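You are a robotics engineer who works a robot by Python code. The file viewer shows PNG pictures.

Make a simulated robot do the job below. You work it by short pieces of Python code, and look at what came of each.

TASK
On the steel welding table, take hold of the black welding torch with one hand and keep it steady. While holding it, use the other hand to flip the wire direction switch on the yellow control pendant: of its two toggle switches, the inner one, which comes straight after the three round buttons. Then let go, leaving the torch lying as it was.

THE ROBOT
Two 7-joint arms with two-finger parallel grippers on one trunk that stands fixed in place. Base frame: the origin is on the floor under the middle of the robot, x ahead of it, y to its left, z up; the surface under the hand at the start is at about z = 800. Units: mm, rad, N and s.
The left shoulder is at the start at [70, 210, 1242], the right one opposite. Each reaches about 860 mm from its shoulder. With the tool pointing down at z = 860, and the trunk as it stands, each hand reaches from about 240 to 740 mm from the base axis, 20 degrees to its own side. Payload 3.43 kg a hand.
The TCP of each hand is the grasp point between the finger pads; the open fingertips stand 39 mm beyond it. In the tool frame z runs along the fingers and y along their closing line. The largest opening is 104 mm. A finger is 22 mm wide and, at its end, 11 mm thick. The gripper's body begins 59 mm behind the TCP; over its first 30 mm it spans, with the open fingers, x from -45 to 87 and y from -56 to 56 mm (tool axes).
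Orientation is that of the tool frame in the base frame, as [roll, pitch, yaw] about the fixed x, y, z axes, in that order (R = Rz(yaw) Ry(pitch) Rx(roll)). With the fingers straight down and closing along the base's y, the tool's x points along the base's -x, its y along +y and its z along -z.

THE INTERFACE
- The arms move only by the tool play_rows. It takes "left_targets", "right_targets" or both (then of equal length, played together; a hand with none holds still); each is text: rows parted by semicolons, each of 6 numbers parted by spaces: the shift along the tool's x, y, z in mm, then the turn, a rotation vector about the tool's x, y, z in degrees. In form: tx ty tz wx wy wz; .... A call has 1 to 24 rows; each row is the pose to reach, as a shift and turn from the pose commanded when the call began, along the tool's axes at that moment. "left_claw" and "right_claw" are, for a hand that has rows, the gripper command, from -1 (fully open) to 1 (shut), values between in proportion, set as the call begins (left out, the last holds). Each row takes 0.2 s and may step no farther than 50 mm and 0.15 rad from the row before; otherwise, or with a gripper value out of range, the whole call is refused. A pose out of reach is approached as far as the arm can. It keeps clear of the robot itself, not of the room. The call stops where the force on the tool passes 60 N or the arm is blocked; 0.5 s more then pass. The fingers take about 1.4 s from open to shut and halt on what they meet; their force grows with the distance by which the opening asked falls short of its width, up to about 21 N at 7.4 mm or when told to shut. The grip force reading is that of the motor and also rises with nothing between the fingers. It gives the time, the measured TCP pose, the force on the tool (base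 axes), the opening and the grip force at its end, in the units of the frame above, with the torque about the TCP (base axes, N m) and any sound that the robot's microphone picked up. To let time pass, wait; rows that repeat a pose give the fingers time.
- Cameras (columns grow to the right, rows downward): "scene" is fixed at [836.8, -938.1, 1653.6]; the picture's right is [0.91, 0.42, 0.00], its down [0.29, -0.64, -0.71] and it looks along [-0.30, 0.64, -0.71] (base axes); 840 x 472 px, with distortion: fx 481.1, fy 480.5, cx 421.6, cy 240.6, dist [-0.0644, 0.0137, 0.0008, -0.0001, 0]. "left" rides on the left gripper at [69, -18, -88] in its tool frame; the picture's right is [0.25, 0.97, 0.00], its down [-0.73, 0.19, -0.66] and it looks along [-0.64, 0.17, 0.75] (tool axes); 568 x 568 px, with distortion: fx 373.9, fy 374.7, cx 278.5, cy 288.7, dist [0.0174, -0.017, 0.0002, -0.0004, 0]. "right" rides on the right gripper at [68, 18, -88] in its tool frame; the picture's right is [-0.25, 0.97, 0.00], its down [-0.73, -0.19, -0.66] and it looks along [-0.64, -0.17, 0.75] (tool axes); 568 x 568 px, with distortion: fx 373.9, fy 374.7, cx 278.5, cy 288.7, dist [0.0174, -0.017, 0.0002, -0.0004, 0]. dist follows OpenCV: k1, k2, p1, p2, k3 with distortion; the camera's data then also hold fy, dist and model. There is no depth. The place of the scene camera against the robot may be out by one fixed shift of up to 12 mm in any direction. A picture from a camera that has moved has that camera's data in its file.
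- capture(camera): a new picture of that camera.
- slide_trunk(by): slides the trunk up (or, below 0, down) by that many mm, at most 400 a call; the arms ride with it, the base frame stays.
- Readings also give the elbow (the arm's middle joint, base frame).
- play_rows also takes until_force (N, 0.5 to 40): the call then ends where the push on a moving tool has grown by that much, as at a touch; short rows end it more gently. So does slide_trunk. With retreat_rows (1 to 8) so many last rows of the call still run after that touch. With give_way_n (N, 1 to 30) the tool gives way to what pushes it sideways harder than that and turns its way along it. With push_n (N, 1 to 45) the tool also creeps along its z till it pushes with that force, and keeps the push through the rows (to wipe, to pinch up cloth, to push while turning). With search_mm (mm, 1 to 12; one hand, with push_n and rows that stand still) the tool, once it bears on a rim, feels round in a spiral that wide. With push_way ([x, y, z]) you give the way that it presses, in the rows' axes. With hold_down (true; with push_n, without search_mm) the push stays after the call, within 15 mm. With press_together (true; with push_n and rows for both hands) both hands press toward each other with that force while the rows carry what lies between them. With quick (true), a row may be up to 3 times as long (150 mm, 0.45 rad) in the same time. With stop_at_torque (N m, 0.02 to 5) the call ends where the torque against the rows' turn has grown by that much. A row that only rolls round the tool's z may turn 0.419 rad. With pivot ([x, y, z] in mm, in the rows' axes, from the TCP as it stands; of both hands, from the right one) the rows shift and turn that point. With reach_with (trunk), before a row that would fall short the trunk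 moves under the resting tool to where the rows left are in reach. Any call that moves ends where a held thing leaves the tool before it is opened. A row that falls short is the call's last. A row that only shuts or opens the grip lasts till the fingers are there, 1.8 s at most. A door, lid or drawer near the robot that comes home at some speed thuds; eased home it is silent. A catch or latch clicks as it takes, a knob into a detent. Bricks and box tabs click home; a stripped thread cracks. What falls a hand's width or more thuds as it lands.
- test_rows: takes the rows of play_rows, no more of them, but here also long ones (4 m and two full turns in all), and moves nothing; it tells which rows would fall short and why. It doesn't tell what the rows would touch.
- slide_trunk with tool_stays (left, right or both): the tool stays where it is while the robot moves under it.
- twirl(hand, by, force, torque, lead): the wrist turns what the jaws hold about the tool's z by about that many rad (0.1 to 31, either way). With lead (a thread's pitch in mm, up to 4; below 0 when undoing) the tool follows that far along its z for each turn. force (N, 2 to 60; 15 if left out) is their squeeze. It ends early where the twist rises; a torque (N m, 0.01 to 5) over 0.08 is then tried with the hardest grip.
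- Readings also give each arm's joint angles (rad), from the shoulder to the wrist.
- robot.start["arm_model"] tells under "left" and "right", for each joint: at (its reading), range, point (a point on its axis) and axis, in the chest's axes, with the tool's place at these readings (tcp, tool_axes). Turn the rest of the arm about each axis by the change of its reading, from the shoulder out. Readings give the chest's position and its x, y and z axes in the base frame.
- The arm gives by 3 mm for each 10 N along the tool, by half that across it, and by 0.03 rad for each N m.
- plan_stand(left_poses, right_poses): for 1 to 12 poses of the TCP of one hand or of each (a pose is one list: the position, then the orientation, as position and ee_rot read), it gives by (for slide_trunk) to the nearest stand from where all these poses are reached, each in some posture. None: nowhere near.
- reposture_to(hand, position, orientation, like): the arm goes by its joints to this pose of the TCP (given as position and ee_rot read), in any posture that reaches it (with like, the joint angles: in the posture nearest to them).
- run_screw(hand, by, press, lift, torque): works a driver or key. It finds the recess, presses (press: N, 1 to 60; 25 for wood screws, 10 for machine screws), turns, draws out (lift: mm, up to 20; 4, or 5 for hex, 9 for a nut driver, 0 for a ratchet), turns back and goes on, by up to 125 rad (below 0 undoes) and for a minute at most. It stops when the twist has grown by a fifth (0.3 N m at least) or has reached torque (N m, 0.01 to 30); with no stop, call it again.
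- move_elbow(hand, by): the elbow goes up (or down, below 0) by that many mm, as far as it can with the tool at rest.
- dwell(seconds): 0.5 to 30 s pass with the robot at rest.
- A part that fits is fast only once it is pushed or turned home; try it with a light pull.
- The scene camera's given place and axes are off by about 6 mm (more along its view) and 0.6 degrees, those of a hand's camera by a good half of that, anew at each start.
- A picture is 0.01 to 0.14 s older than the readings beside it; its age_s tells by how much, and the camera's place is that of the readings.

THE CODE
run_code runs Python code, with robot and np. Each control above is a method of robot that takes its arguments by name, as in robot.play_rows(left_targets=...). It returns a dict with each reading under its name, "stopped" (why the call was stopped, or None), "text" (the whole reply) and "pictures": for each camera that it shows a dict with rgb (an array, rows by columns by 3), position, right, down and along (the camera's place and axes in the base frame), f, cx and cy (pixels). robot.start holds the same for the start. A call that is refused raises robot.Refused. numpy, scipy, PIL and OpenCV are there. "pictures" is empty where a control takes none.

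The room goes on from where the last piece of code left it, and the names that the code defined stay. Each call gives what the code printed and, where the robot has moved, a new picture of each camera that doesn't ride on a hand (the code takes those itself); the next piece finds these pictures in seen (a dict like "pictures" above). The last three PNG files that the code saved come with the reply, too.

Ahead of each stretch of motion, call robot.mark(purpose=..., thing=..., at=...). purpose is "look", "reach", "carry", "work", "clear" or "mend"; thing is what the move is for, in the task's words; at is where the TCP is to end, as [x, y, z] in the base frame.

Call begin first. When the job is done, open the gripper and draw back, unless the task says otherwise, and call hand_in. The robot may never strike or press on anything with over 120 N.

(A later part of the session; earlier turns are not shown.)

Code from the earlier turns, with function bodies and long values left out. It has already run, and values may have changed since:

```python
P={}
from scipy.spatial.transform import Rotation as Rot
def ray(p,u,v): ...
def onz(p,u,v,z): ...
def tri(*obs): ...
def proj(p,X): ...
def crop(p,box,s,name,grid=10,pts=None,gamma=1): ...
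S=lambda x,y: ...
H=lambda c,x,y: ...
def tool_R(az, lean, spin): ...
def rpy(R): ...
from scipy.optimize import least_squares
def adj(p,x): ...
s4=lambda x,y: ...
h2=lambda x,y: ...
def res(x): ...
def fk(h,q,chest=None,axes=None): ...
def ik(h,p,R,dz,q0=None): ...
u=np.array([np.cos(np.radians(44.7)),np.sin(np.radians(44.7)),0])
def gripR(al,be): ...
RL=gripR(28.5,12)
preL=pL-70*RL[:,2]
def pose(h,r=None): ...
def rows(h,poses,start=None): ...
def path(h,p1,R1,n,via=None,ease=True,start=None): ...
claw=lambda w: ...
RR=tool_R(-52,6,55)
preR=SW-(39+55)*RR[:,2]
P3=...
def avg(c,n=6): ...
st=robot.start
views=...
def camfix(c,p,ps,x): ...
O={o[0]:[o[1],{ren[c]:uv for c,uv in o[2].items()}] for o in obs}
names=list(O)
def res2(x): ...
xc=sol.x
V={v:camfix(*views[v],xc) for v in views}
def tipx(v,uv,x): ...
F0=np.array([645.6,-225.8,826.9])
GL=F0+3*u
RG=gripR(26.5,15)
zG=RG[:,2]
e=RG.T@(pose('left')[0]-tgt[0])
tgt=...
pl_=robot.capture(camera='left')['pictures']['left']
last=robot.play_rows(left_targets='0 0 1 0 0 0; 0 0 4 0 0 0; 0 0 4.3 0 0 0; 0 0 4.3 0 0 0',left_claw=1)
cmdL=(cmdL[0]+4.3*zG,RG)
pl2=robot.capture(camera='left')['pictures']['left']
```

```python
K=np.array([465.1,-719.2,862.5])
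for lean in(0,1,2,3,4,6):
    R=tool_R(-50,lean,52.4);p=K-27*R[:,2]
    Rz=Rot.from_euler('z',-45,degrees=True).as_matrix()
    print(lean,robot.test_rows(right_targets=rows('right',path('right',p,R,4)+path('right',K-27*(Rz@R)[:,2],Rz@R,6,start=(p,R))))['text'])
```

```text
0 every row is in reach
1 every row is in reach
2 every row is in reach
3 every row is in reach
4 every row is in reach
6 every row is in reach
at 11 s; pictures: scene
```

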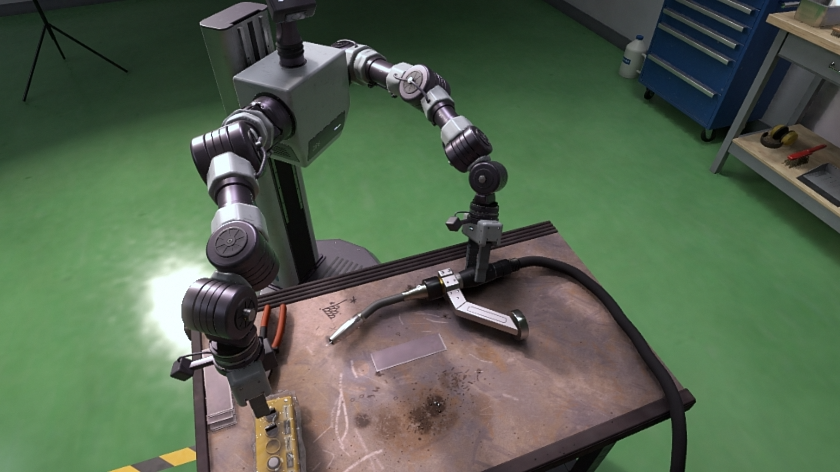

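```python
RK=tool_R(-50,1,52.4);zK=RK[:,2]
robot.mark(purpose='reach',thing='wire direction switch',at=list(map(float,K-27*zK)))
cmdR=((preR+pose('right')[0])/2,RR)
tgt=(K-41*zK,RK)
last=robot.play_rows(right_targets=rows('right',path('right',*tgt,4,start=cmdR),start=cmdR),right_claw=claw(16));cmdR=tgt
print(last['text']);print(RK.T@(pose('right')[0]-K))
p4=avg('right');views['r3']=('right',p4,pose('right'));V['r3']=camfix(*views['r3'],xc)
w=np.array([np.cos(np.radians(52.4)),np.sin(np.radians(52.4)),0]);T=np.array([465.1,-719.4,870.3])
crop(p4,(170,130,420,330),5,'r.png',gamma=.75,pts=proj(V['r3'],[T-9.2*w,T,T+9.2*w]))
```

```text
clock: 12.0
left_position: [645.2, -211.4, 847.9]
left_ee_rot: [-2.66, -0.235, -2.483]
left_force: [-2.8, 4.1, 4.6]
left_wrist_torque: [-0.1, -0.09, -0.04]
left_opening: 44.1
left_grip_force: 20.8
left_joint angles: [1.799, -0.367, -2.309, 0.627, -0.454, 0.778, -2.391]
left_elbow: [389.1, 62.2, 1095.4]
right_position: [464.8, -719.4, 903.3]
right_ee_rot: [-3.125, -0.002, -2.223]
right_force: [-0.3, 0.1, 0.3]
right_wrist_torque: [-0.02, -0.01, 0.02]
right_opening: 16.5
right_grip_force: 0.0
right_joint angles: [-1.049, 2.325, -0.278, 0.541, -0.492, 1.332, 0.894]
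right_elbow: [290.1, -473.8, 1134.7]
right joints allow a turn about the tool's z of: [2.269, -4.887]
trunk travel left (down, up): [-537.0, 403.0]
chest position: [3.1, -2.9, 1043.0]
chest axes: [[1.0, 0.0, -0.0036], [0.0, 1.0, 0.0025], [0.0036, -0.0025, 1.0]]
[  0.49440682  -0.57979552 -40.79447756]
at 12 s; pictures: scene, r.png
```

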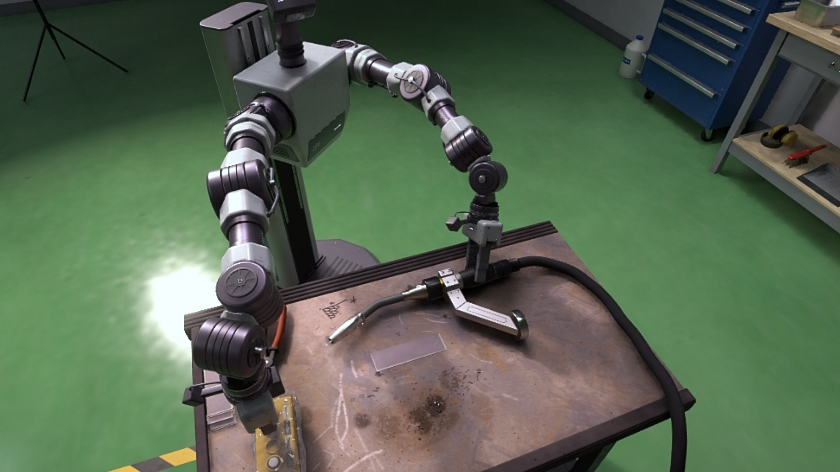

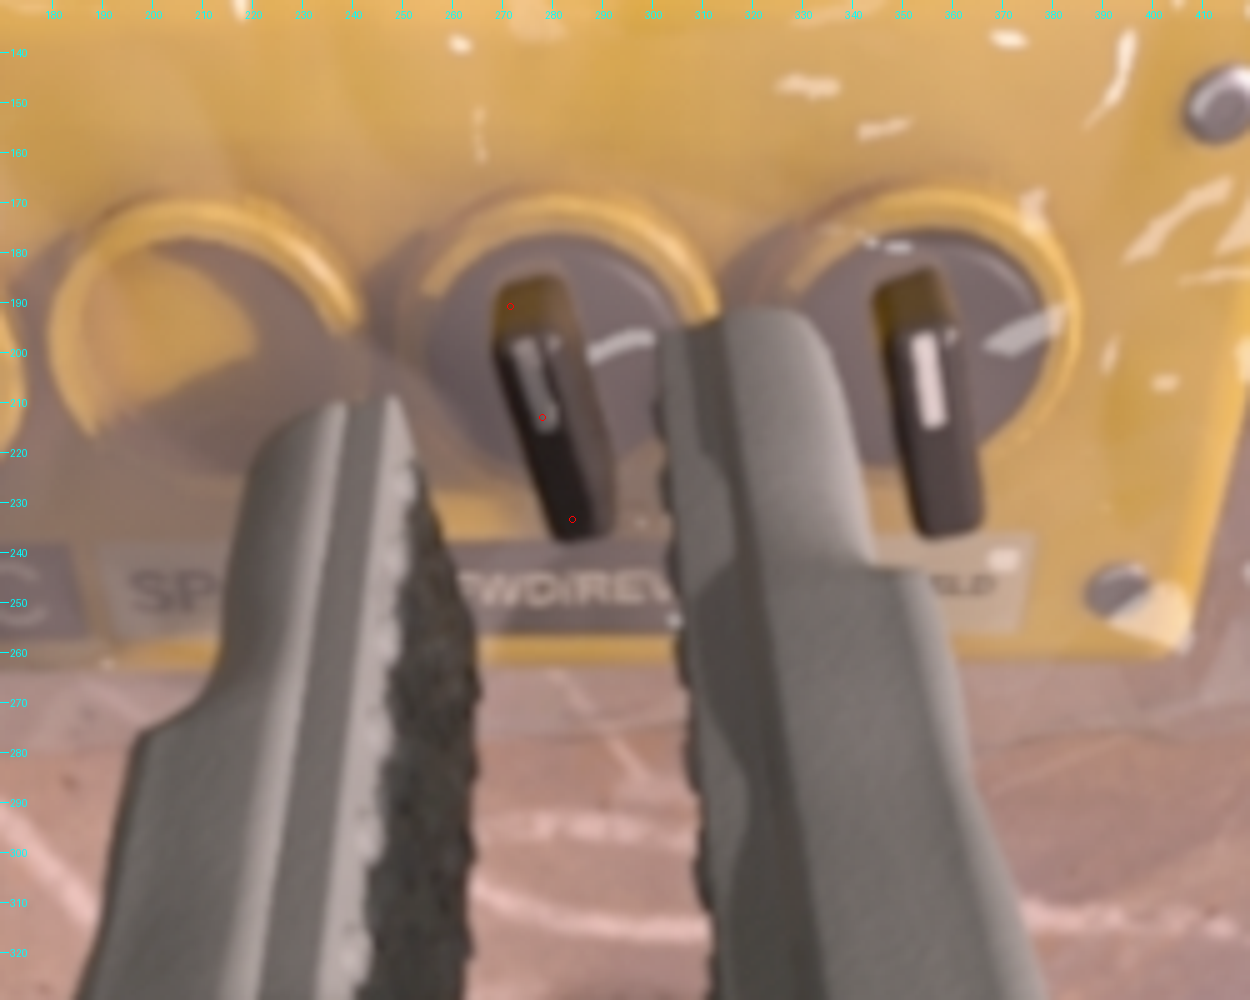

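```python
rr_=robot.capture(camera='right');print(rr_['text'][:600]); print(p4['position'],pose('right')[0]+pose('right')[1]@[68.5,17.6,-89])
O['sc1'][1]['r3']=(414,150);O['sc2'][1]['r3']=(393,247.7)
O['mi']=[None,{'r2':(282,151.6),'r0':(120.5,207.3),'s':(266.6,426.8),'r3':(276.7,206.3)}]
O['mo']=[None,{'r2':(342.8,154.8),'r0':(130,190),'s':(266,411.4),'r3':(355.2,205.5)}]
for n in('sc1','sc2'):print(n,proj(V['r3'],xc[19:].reshape(-1,3)[names.index(n)]),O[n][1]['r3'])
names=list(O)
X0=np.array([tri(*[(V[v],*uv) for v,uv in O[n][1].items()])[0] for n in names])
sol=least_squares(res2,np.r_[xc[:19],X0.ravel()],loss='soft_l1');xd=sol.x
print(xd[:18].reshape(3,6).round(2),xd[18],sol.cost)
V={v:camfix(*views[v],xd) for v in views}
for n,Xi in zip(names,xd[19:].reshape(-1,3)):
    if n in('sc1','sc2','mi','mo'):print(n,Xi.round(1),{v:float(np.linalg.norm(proj(V[v],Xi)[0]-uv).round(1)) for v,uv in O[n][1].items()})
print([tipx('r3',a,b) for a,b in[((248.5,208.5),11),((264,255),-11),((301.5,196),11)]])
zt=xd[19:].reshape(-1,3)[names.index('mi')][2]-.4
a=onz(V['r3'],275,196.5,zt);b=onz(V['r3'],285.5,237.5,zt);c=(a+b)/2;print(a,b,c,np.degrees(np.arctan2(*(b-a)[1::-1])),pose('right')[1].T@(c-pose('right')[0]))
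```

```text
taken
[ 407.9 -760.4  991.4] [ 408.17317974 -762.12224935  992.13255393]
sc1 [[413.4003606  145.56164081]] (414, 150)
sc2 [[392.29759656 244.30588575]] (393, 247.7)
[[-2.14  7.76 -2.54  0.43 -0.31 -0.01]
 [ 0.15 -0.49  0.81 -0.05  0.07  0.12]
 [ 0.56 -1.75 -2.38 -0.09 -0.33 -0.12]] 799.9230357454022 22.064788403619133
sc1 [ 420.6 -692.   855.4] {'s': 0.7, 'r0': 0.4, 'r2': 1.3, 'r1': 1.2, 'r3': 2.2}
sc2 [ 454.2 -664.5  856.3] {'s': 0.3, 'r0': 0.4, 'r2': 1.6, 'r3': 0.8}
mi [ 462.3 -723.3  874.2] {'r2': 1.9, 'r0': 0.4, 's': 0.7, 'r3': 1.1}
mo [ 444.8 -701.5  873.8] {'r2': 2.4, 'r0': 0.5, 's': 0.6, 'r3': 1.0}
[array([11. , -7.6, 19. ]), array([-11. ,  -8.7,  22.9]), array([11. , 10.2, 19.1])]
[ 460.0645157  -725.61869063  873.84318802] [ 471.05644381 -712.02883808  873.84318802] [ 465.56047975 -718.82376435  873.84318802] 51.03290738823576 [-0.97843902  0.2340979  29.45508452]
at 12 s; pictures: none, as the robot has not moved
```

```python
def camT(p): return np.array(p['position']),np.stack([p['right'],p['down'],p['along']],1)
mount={}
for h in('left','right'):
    p0,R0=pose(h,st);c,C=camT(P[h]);mount[h]=(R0.T@(c-p0),R0.T@C);print(mount[h][0])
def tcp_from(h,p):
    c,C=camT(p);R=Rot.from_matrix(C@mount[h][1].T).as_matrix();return c-R@mount[h][0],R
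for v in views:
    if v=='s':continue
    h,p,ps=views[v];a,R=tcp_from(h,p);print(v,a.round(1),(a-ps[0]).round(1),np.degrees(Rot.from_matrix(R@ps[1].T).as_rotvec()).round(2))
print(rr_.keys(),tcp_from('right',rr_['pictures']['right'])[0])
```

```text
[ 68.39880674 -17.2070471  -88.54185884]
[ 68.71018158  17.1063547  -89.31015383]
l0 [ 522.   -25.8 1224.9] [0. 0. 0.] [ 0. -0.  0.]
r0 [ 362.3 -500.9 1183. ] [0. 0. 0.] [-0.  0. -0.]
l1 [ 521.5  -25.  1024.7] [-1.   0.3 -1.2] [-0.03 -0.04  0.09]
r1 [ 360.9 -500.5  984.5] [-0.7 -1.1 -1.3] [-0.04 -0.04  0.06]
l2 [ 632.8 -171.6  913.7] [-0.3 -1.6  0.7] [ 0.01 -0.02  0.15]
r2 [ 459.2 -714.3  953.9] [-1.4 -0.8 -2.3] [-0.06 -0.02 -0.04]
r3 [ 464.2 -717.5  902.1] [-0.6  1.9 -1.2] [-0.15  0.03 -0.03]
dict_keys(['stopped', 'text', 'taken', 'pictures']) [ 464.2442713  -717.46912753  902.11235651]
at 12 s; pictures: none, as the robot has not moved
```

```python
crop(p4,(0,0,568,568),2,'r.png',grid=50)
mm=np.mean([ps[1].T@(p['position']-ps[0]) for h,p,ps in views.values() if h=='right'],0);print(mm)
def toolcam(p):
    q=dict(p);q['position']=mm;C=mount['right'][1]
    q['right'],q['down'],q['along']=C[:,0],C[:,1],C[:,2];return q
tc=toolcam(p4)
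def tx(uv,x):
    o,d=ray(tc,*uv);return (o+d*(x-o[0])/d[0]).round(1)
print([tx(h2(*a),b) for a,b in[((287,429),11),((335,515),-11),((850,292),11),((849,397),-11)]])
print([tx(a,b) for a,b in[((248.5,208.5),11),((264,255),-11),((301.5,196),11)]])
for z in(29,31,33,35):
    a=onz(tc,275,196.5,z);b=onz(tc,285.5,237.5,z)
    print(z,((a+b)/2).round(1),np.degrees(np.arctan2(*(a-b)[1::-1])).round(1),'spacing',np.linalg.norm(onz(tc,276.7,206.3,z)-onz(tc,355.2,205.5,z-.5)).round(2),
     'screws',np.linalg.norm(onz(tc,414,150,z+16)-onz(tc,393,247.7,z+16)).round(2),'disc',onz(tc,280.3,200.5,z+11).round(1))
```

```text
[ 68.88419078  17.53138253 -88.15098836]
[array([ 11. , -51.6,  40. ]), array([-11. , -52.5,  41.4]), array([11. , 53.6, 39.4]), array([-11. ,  54.3,  42.7])]
[array([11. , -8. , 24.6]), array([-11. ,  -9. ,  27.8]), array([11. , 10.3, 24.5])]
29 [ 2.3  0.9 29. ] 1.7 spacing 27.2 screws 42.05 disc [ 3.3  1.2 40. ]
31 [ 1.2  0.7 31. ] 1.7 spacing 27.67 screws 42.68 disc [ 2.2  0.9 42. ]
33 [ 0.   0.4 33. ] 1.7 spacing 28.13 screws 43.31 disc [ 1.2  0.7 44. ]
35 [-1.1  0.1 35. ] 1.7 spacing 28.6 screws 43.95 disc [ 0.2  0.4 46. ]
at 12 s; pictures: r.png
```

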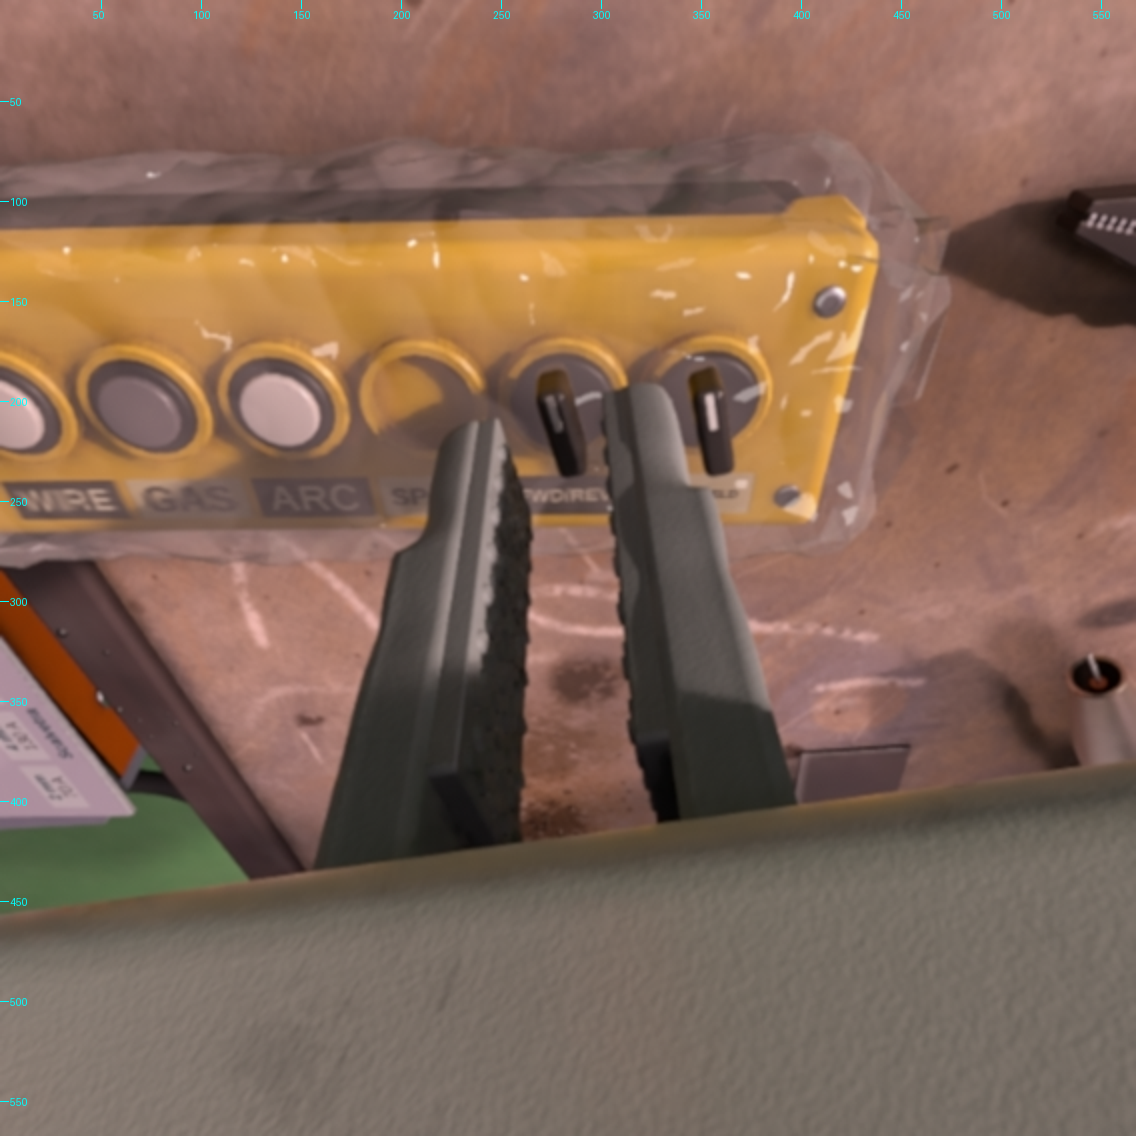

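```python
last=robot.play_rows(right_targets='0 -0.4 6 0 0 0; 0 -0.6 11 0 0 0; 0 -0.6 14 0 0 0; 0 -0.6 16 0 0 0',until_force=3)
print(last['stopped'],last['right_position'],last['right_force'])
p5=avg('right',3)
if last['stopped'] is None:
    last=robot.play_rows(right_targets='0 0 0 0 0 0',right_claw=1)
print(last['text'])
p6=avg('right',3)
crop(p5,(170,130,450,330),4,'r0.png',gamma=.75);crop(p6,(170,130,450,330),4,'r.png',gamma=.75)
```

```text
None [465.9, -718.1, 887.8] [-0.9, 0.2, -0.2]
clock: 13.8
left_position: [645.2, -211.5, 847.8]
left_ee_rot: [-2.66, -0.235, -2.483]
left_force: [-1.5, 4.2, 4.5]
left_mean force: [-2.61, 4.05, 4.61]
left_wrist_torque: [-0.11, -0.04, -0.1]
left_opening: 44.1
left_grip_force: 20.5
left_joint angles: [1.799, -0.368, -2.311, 0.625, -0.452, 0.778, -2.391]
left_elbow: [389.1, 62.2, 1095.4]
right_position: [465.8, -718.4, 887.8]
right_ee_rot: [-3.125, -0.003, -2.222]
right_force: [1.2, 0.5, 1.9]
right_mean force: [0.12, -0.19, 0.54]
right_wrist_torque: [0.03, 0.04, 0.01]
right_opening: 5.9
right_grip_force: 20.3
right_joint angles: [-1.073, 2.313, -0.246, 0.55, -0.483, 1.299, 0.901]
right_elbow: [288.6, -472.8, 1129.6]
right joints allow a turn about the tool's z of: [2.094, -4.887]
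trunk travel left (down, up): [-537.0, 403.0]
chest position: [2.9, -2.6, 1043.0]
chest axes: [[1.0, 0.0, -0.0034], [0.0, 1.0, 0.0023], [0.0034, -0.0023, 1.0]]
at 14 s; pictures: scene, r0.png, r.png
```

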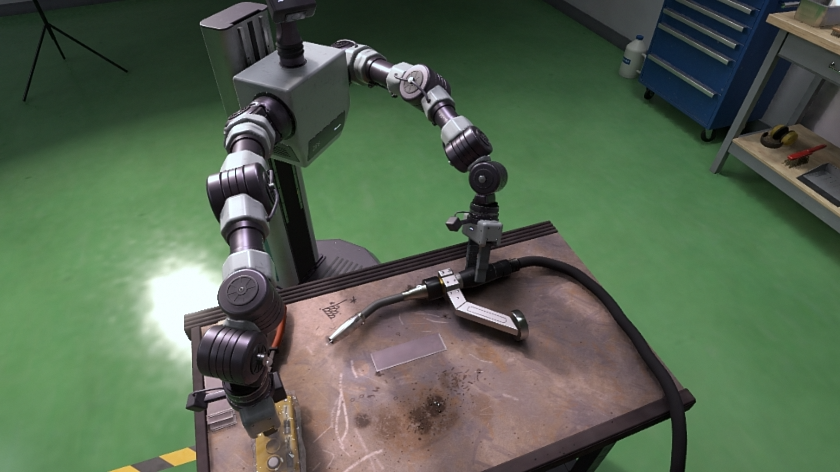

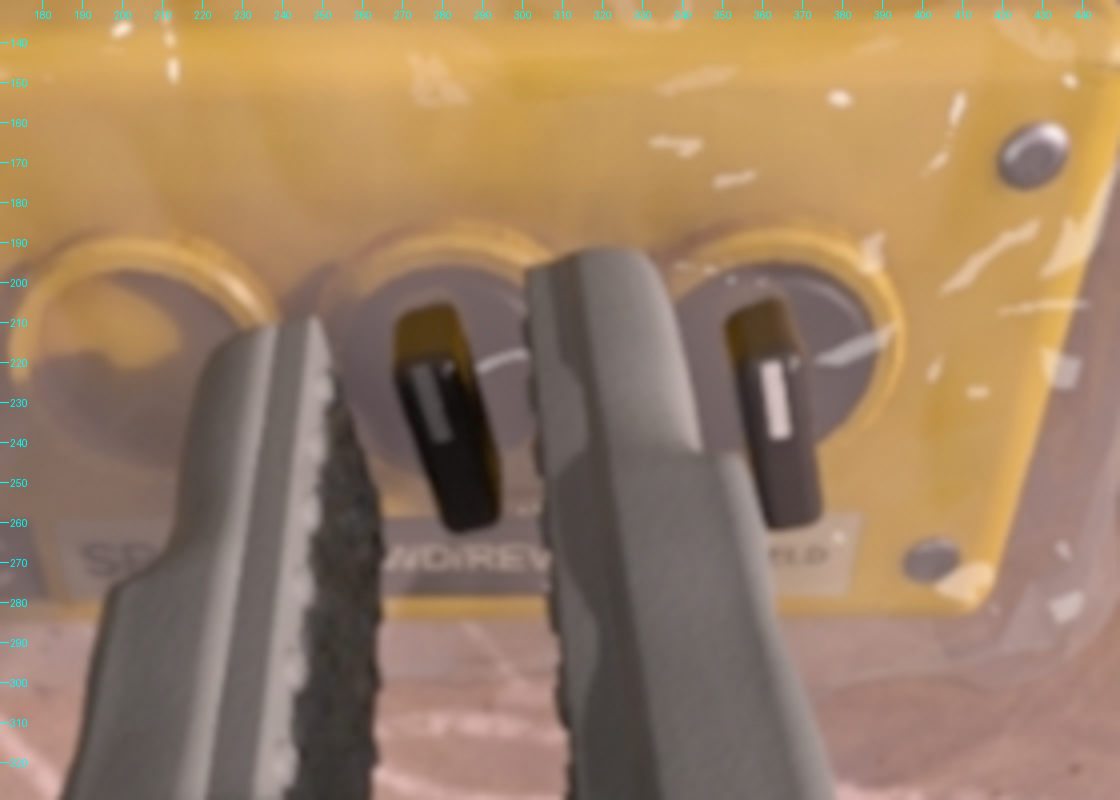

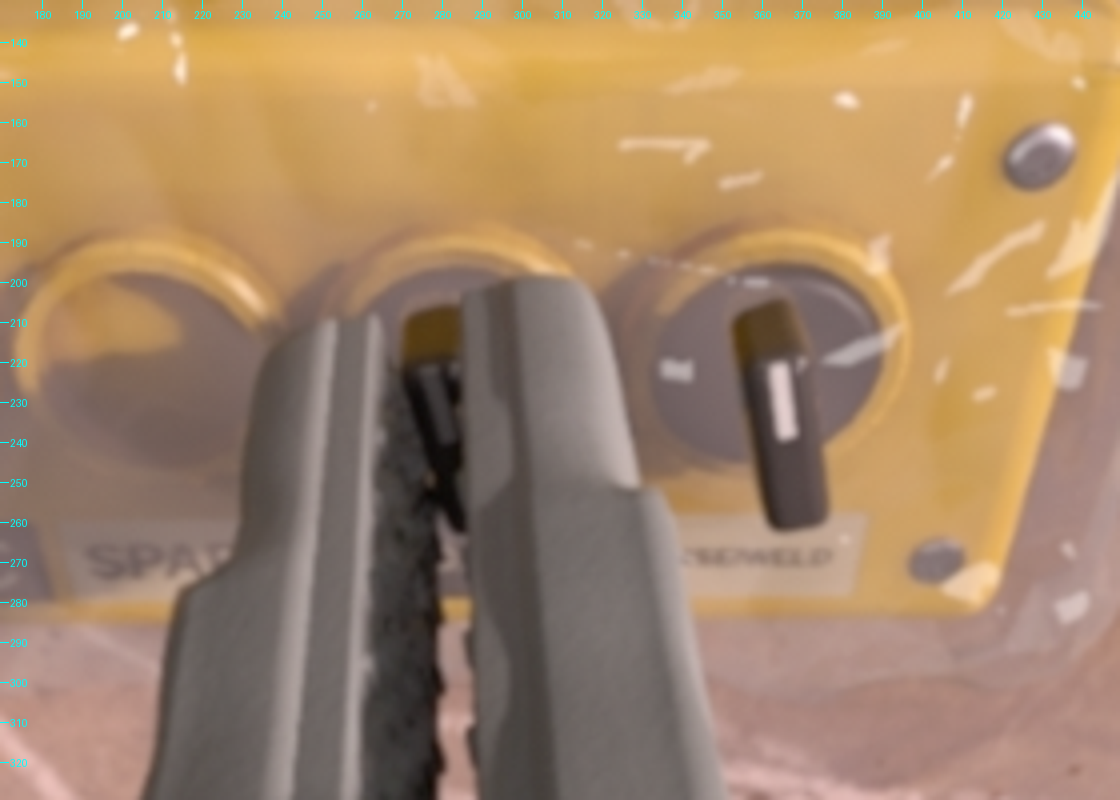

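```python
robot.mark(purpose='work',thing='wire direction switch',at=[465.8,-718.4,887.8])
ax=RK.T@[0,0,-1.]
tr='; '.join('0 0 0 %.3f %.3f %.3f'%tuple(ax*a) for a in(3,7,11,15,19,22,24.5,26.5))
last=robot.play_rows(right_targets=tr,pivot=[0,0,21],stop_at_torque=0.25)
print(last['text'])
p7=avg('right',3);crop(p7,(0,0,568,568),2,'r0.png',grid=50);crop(p7,(170,130,450,330),4,'r.png',gamma=.75)
```

```text
clock: 15.6
left_position: [645.2, -211.6, 848.0]
left_ee_rot: [-2.662, -0.231, -2.485]
left_force: [0.5, 2.7, 2.6]
left_wrist_torque: [-0.01, -0.07, -0.01]
left_opening: 44.1
left_grip_force: 20.9
left_joint angles: [1.799, -0.37, -2.313, 0.625, -0.454, 0.778, -2.391]
left_elbow: [387.3, 58.2, 1096.4]
right_position: [466.7, -720.2, 887.9]
right_ee_rot: [-3.124, -0.005, -2.682]
right_force: [-1.3, 2.9, 2.5]
right_wrist_torque: [0.0, 0.01, 0.04]
right_opening: 5.9
right_grip_force: 20.9
right_joint angles: [-1.079, 2.318, -0.265, 0.55, -0.438, 1.306, 1.403]
right_elbow: [291.3, -477.3, 1127.5]
right joints allow a turn about the tool's z of: [1.745, -5.236]
trunk travel left (down, up): [-537.0, 403.0]
chest position: [3.2, -2.3, 1043.4]
chest axes: [[1.0, 0.0001, -0.0037], [-0.0001, 1.0, 0.002], [0.0037, -0.002, 1.0]]
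at 16 s; pictures: scene, r0.png, r.png
```

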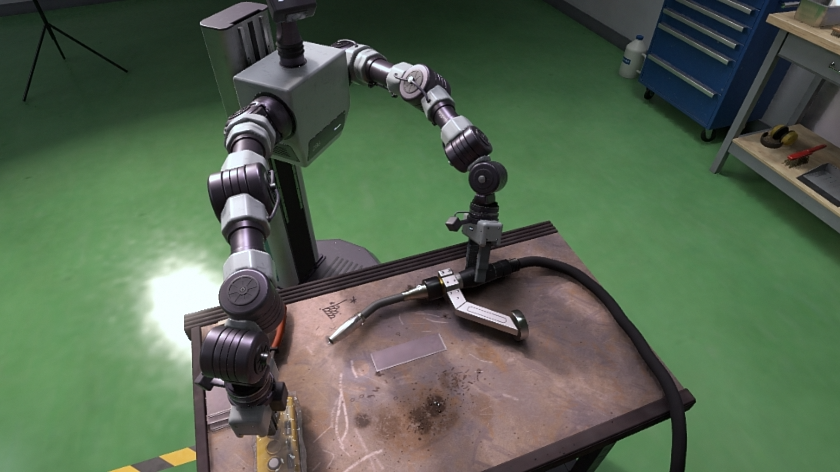

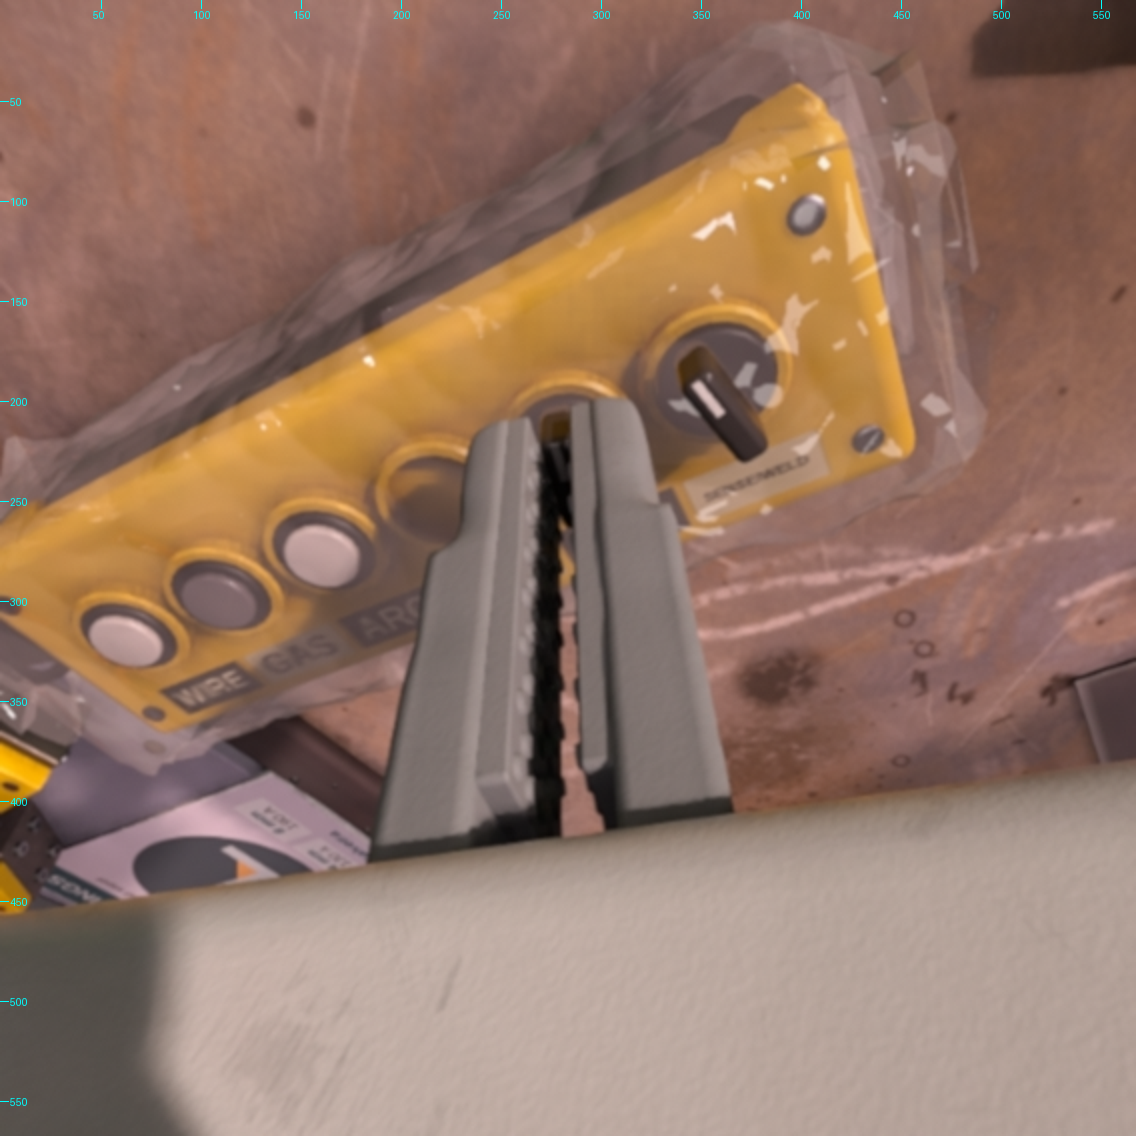

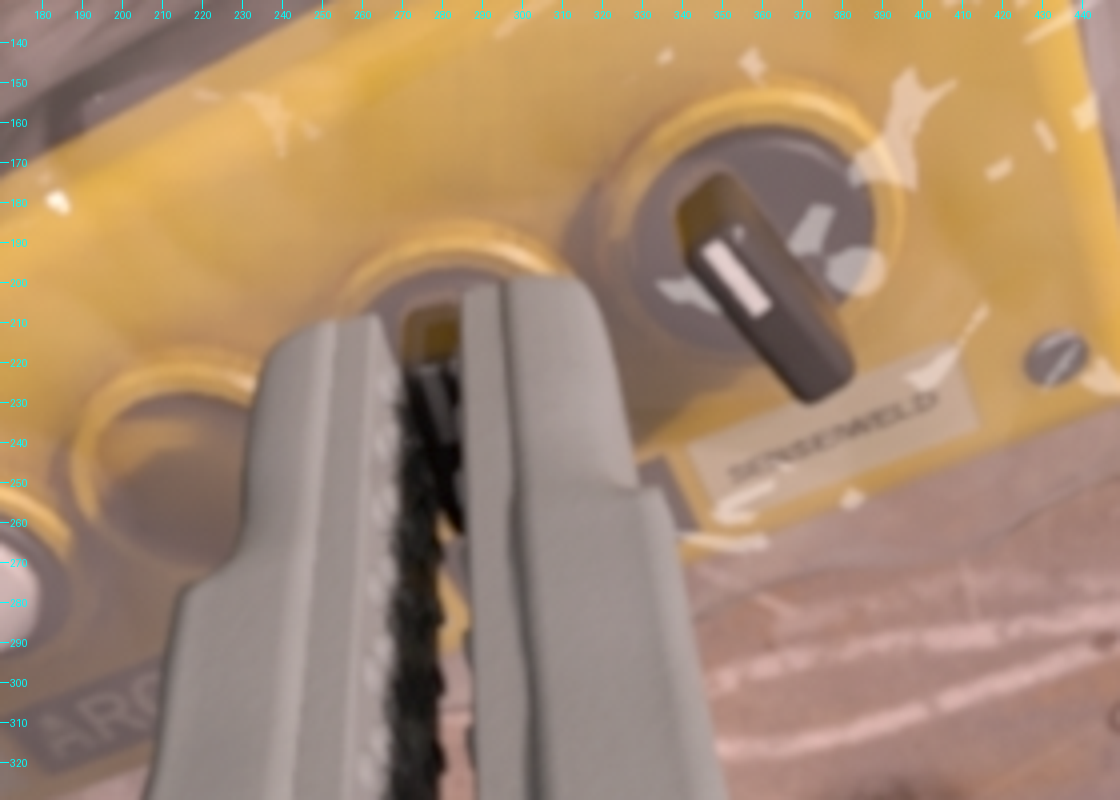

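```python
def pend(p,uvs):
    q=camfix('right',p,tcp_from('right',p),xc);X=[onz(q,*uv,853.8) for uv in uvs]
    print(np.round(X,1),[round(float(np.degrees(np.arctan2(*(x-X[0])[1::-1]))),1) for x in X[1:]])
pend(P3['right'],[(394.5,116.5),(377,201),h2(46,198),h2(111,361)])
pend(p7,[h2(807,215),(433.5,218.8),h2(8,606),h2(154,713)])
print({k:v for k,v in last.items() if 'sound' in k or k=='stopped'})
```

```text
[[ 419.4 -691.8  853.8]
 [ 453.3 -664.1  853.8]
 [ 536.9 -835.5  853.8]
 [ 570.7 -807.8  853.8]] [39.3, -50.7, -37.5]
[[ 422.8 -690.8  853.8]
 [ 457.5 -663.1  853.8]
 [ 539.9 -837.1  853.8]
 [ 574.  -809.6  853.8]] [38.6, -51.4, -38.2]
{'stopped': None}
at 16 s; pictures: none, as the robot has not moved
```

```python
tr='; '.join('0 0 0 %.3f %.3f %.3f'%tuple(ax*a) for a in np.arange(1,9)*1.75)
last=robot.play_rows(right_targets=tr,pivot=[0,0,21],stop_at_torque=0.1)
print(last['text'])
p8=avg('right',3);crop(p8,(0,0,568,568),2,'r0.png',grid=50);crop(p8,(170,130,450,330),4,'r.png',gamma=.75)
```

```text
clock: 18.0
left_position: [645.2, -211.7, 848.1]
left_ee_rot: [-2.662, -0.231, -2.483]
left_force: [-1.7, 5.0, 3.4]
left_wrist_torque: [-0.04, -0.14, -0.04]
left_opening: 44.1
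left_grip_force: 20.6
left_joint angles: [1.803, -0.368, -2.309, 0.628, -0.456, 0.778, -2.389]
left_elbow: [388.3, 58.3, 1095.5]
right_position: [466.5, -720.5, 887.9]
right_ee_rot: [-3.124, -0.006, -2.929]
right_force: [1.3, -0.2, -0.5]
right_wrist_torque: [0.02, -0.03, -0.01]
right_opening: 5.9
right_grip_force: 20.7
right_joint angles: [-1.059, 2.32, -0.3, 0.574, -0.377, 1.304, 1.705]
right_elbow: [286.8, -475.1, 1133.2]
right joints allow a turn about the tool's z of: [1.396, -5.585]
trunk travel left (down, up): [-537.0, 403.0]
chest position: [3.8, -2.4, 1041.2]
chest axes: [[1.0, 0.0001, -0.0039], [-0.0001, 1.0, 0.0024], [0.0039, -0.0024, 1.0]]
at 18 s; pictures: scene, r0.png, r.png
```

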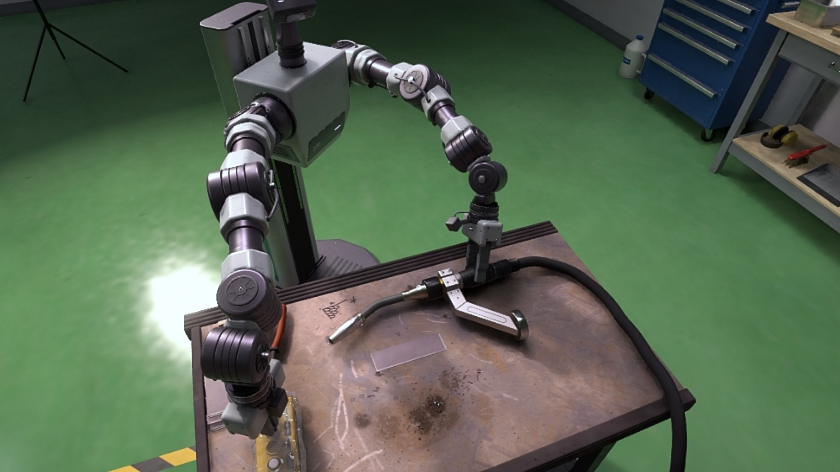

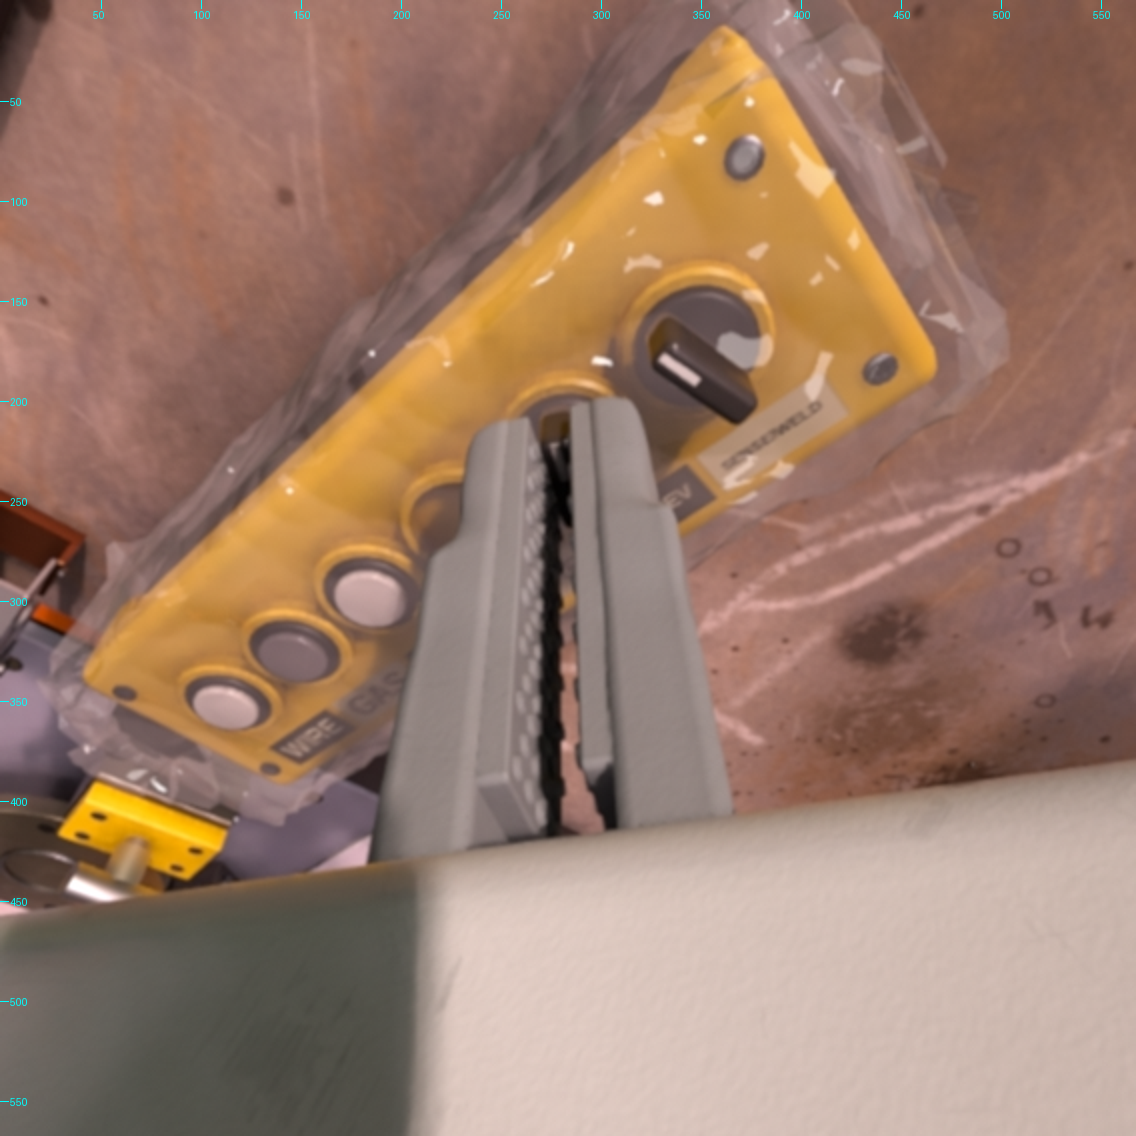

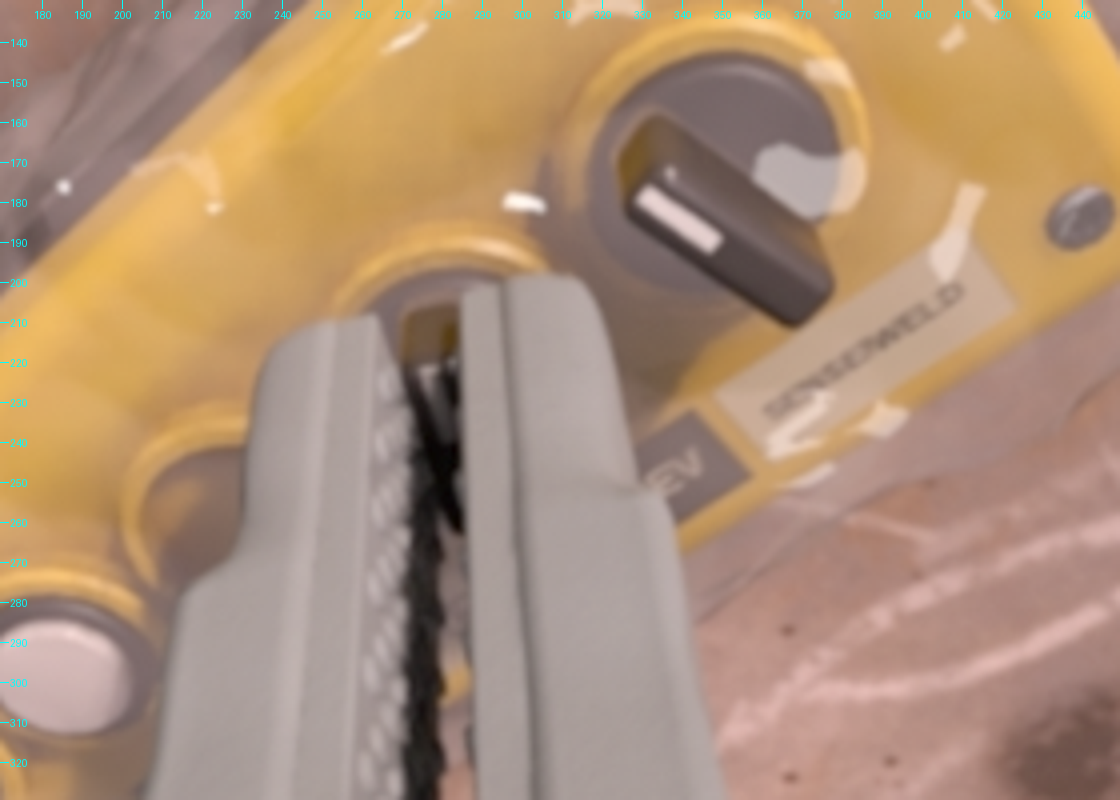

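```python
pend(p8,[h2(745,157),(439.5,183.7),h2(125,693),h2(271,769)])
tr='; '.join('0 0 0 %.3f %.3f %.3f'%tuple(ax*a) for a in np.arange(1,13)*2.3)
last=robot.play_rows(right_targets=tr,pivot=[0,0,21],stop_at_torque=0.1)
print(last['text'])
p9=avg('right',3);crop(p9,(0,0,568,568),2,'r0.png',grid=50);crop(p9,(170,100,450,300),4,'r.png',gamma=.75)
```

```text
[[ 423.3 -691.3  853.8]
 [ 457.2 -664.   853.8]
 [ 539.1 -834.5  853.8]
 [ 572.9 -806.9  853.8]] [38.9, -51.0, -37.7]
clock: 20.4
left_position: [646.2, -211.0, 848.8]
left_ee_rot: [-2.665, -0.232, -2.486]
left_force: [-0.8, 1.5, 0.0]
left_wrist_torque: [0.07, 0.05, 0.01]
left_opening: 44.1
left_grip_force: 20.4
left_joint angles: [1.801, -0.372, -2.314, 0.623, -0.454, 0.785, -2.389]
left_elbow: [391.1, 59.1, 1094.7]
right_position: [465.6, -719.5, 887.4]
right_ee_rot: [-3.125, -0.003, 3.023]
right_force: [-1.0, 2.1, 0.4]
right_wrist_torque: [0.08, -0.01, 0.02]
right_opening: 5.9
right_grip_force: 20.4
right_joint angles: [-1.072, 2.32, -0.284, 0.557, -0.414, 1.312, 2.004]
right_elbow: [292.0, -476.5, 1128.8]
right joints allow a turn about the tool's z of: [1.047, -5.934]
trunk travel left (down, up): [-537.0, 403.0]
chest position: [4.0, -3.2, 1042.3]
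chest axes: [[1.0, -0.0003, -0.004], [0.0003, 1.0, 0.0027], [0.004, -0.0027, 1.0]]
heard: click
stopped in row 10 (right hand): the torque grew by the amount asked; the commanded pose is now the measured one
at 20 s; pictures: scene, r0.png, r.png
```

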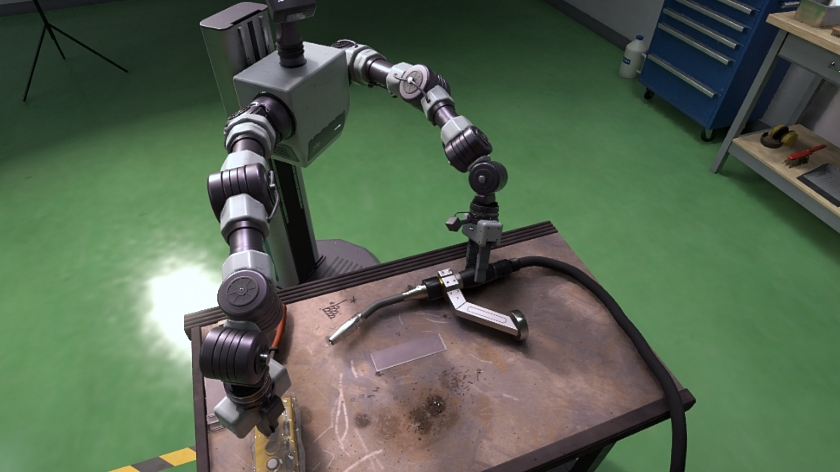

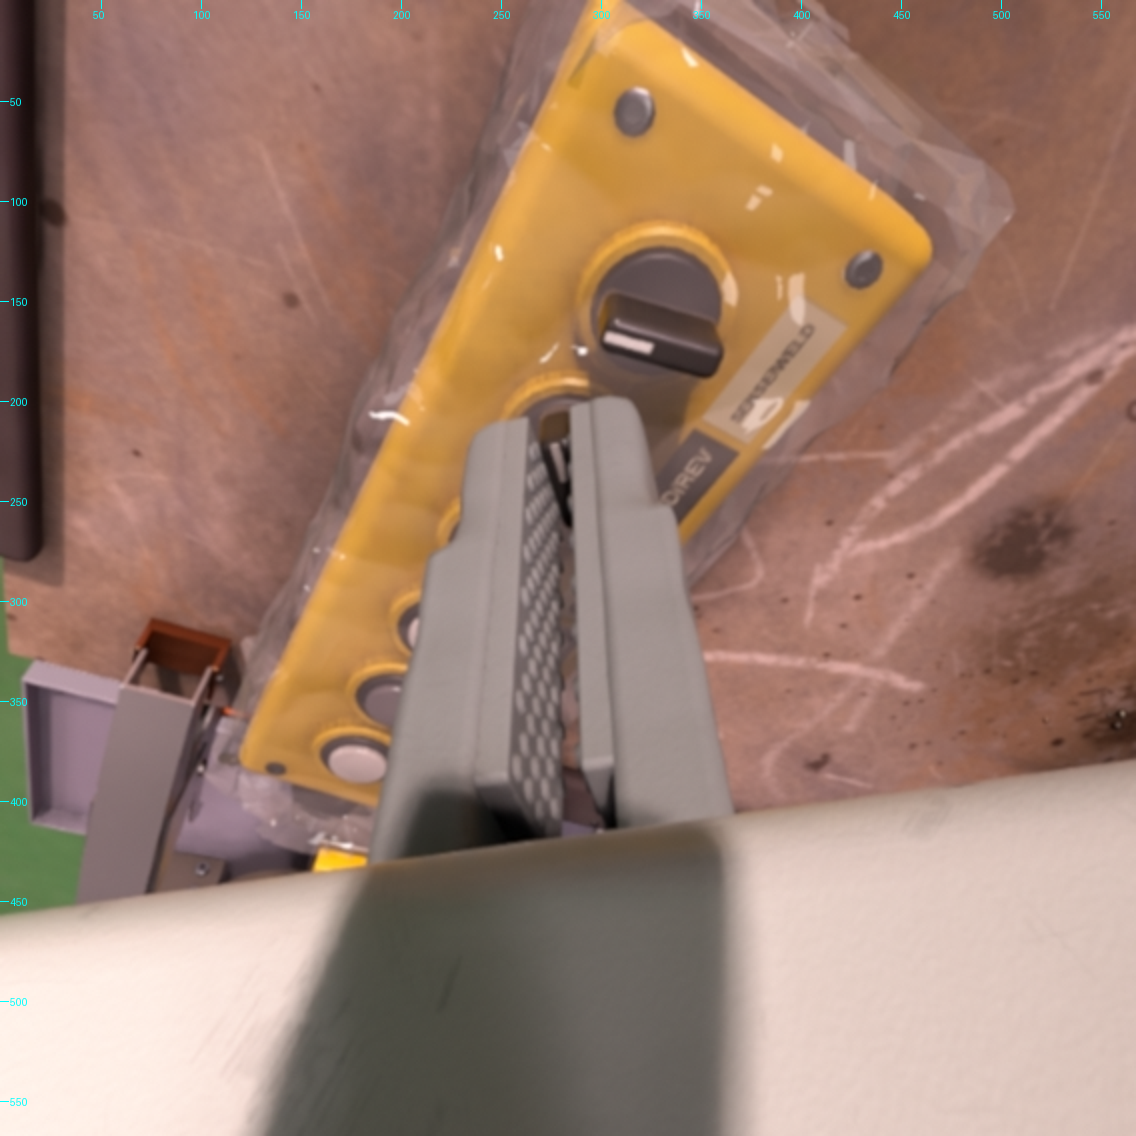

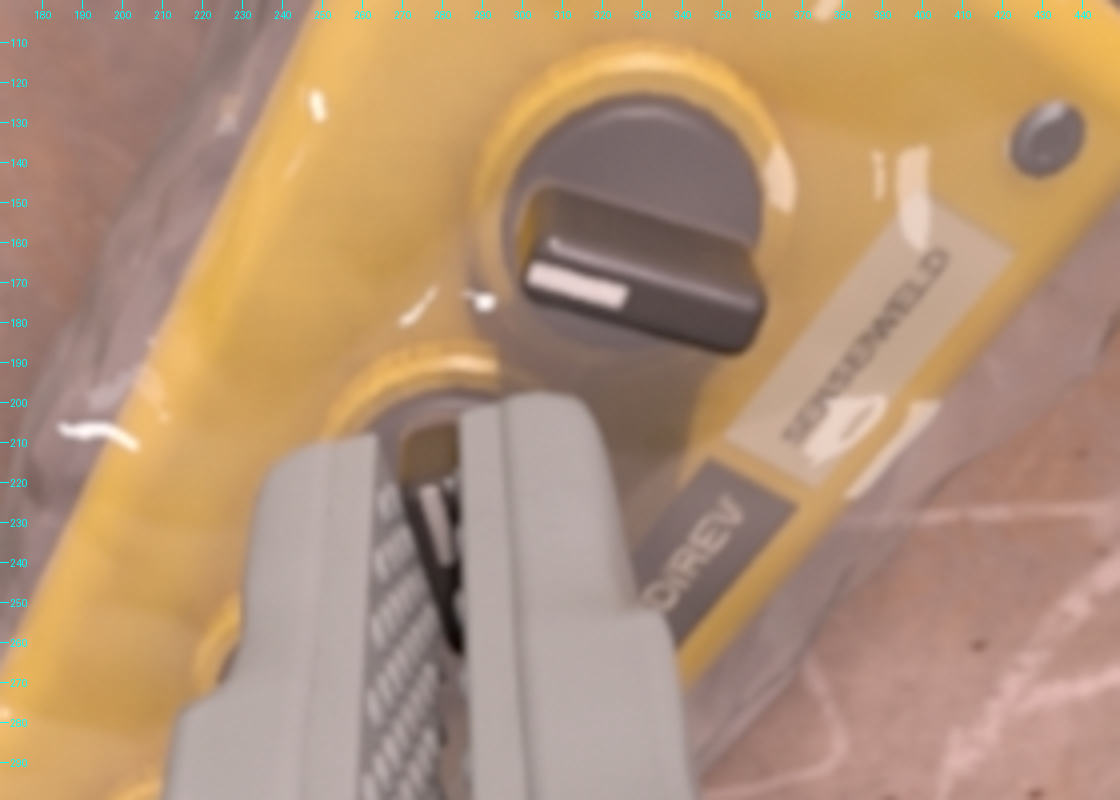

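```python
p0,R0=pose('right')
end=p0+np.array([-25,32,95.])
robot.mark(purpose='clear',thing='wire direction switch',at=list(map(float,end)))
ps=[(p0,R0),(p0,R0)]+[(p0+np.array(d,float),R0) for d in([0,0,6],[0,0,20],[-6,8,46],[-16,21,75],[-25,32,95])]
print(robot.test_rows(right_targets=rows('right',ps))['text'])
last=robot.play_rows(right_targets='0 0 0 0 0 0',right_claw=claw(14));print(last['right_opening'],last['right_force'],last['stopped'])
last=robot.play_rows(right_targets=rows('right',ps[2:],start=(p0,R0)))
print(last['text'])
p10=avg('right',3);crop(p10,(0,0,568,568),2,'r0.png',grid=50);crop(p10,(150,70,400,270),5,'r.png',gamma=.75)
```

```text
every row is in reach
14.2 [0.6, -0.2, 0.1] None
clock: 23.1
left_position: [646.2, -211.0, 848.7]
left_ee_rot: [-2.665, -0.234, -2.486]
left_force: [-1.9, 0.9, 0.8]
left_wrist_torque: [0.01, -0.02, -0.03]
left_opening: 44.1
left_grip_force: 20.8
left_joint angles: [1.801, -0.37, -2.314, 0.623, -0.454, 0.784, -2.389]
left_elbow: [391.2, 60.5, 1094.6]
right_position: [439.9, -688.1, 983.8]
right_ee_rot: [-3.126, -0.005, 3.023]
right_force: [-0.8, -0.3, -0.1]
right_wrist_torque: [0.02, 0.02, 0.01]
right_opening: 14.2
right_grip_force: 0.1
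right_joint angles: [-0.737, 2.443, -0.466, 0.808, -0.586, 1.321, 1.878]
right_elbow: [266.7, -448.4, 1217.8]
right joints allow a turn about the tool's z of: [1.571, -6.283]
trunk travel left (down, up): [-537.0, 403.0]
chest position: [4.0, -3.4, 1042.3]
chest axes: [[1.0, 0.0, -0.004], [0.0, 1.0, 0.003], [0.004, -0.003, 1.0]]
at 23 s; pictures: scene, r0.png, r.png
```

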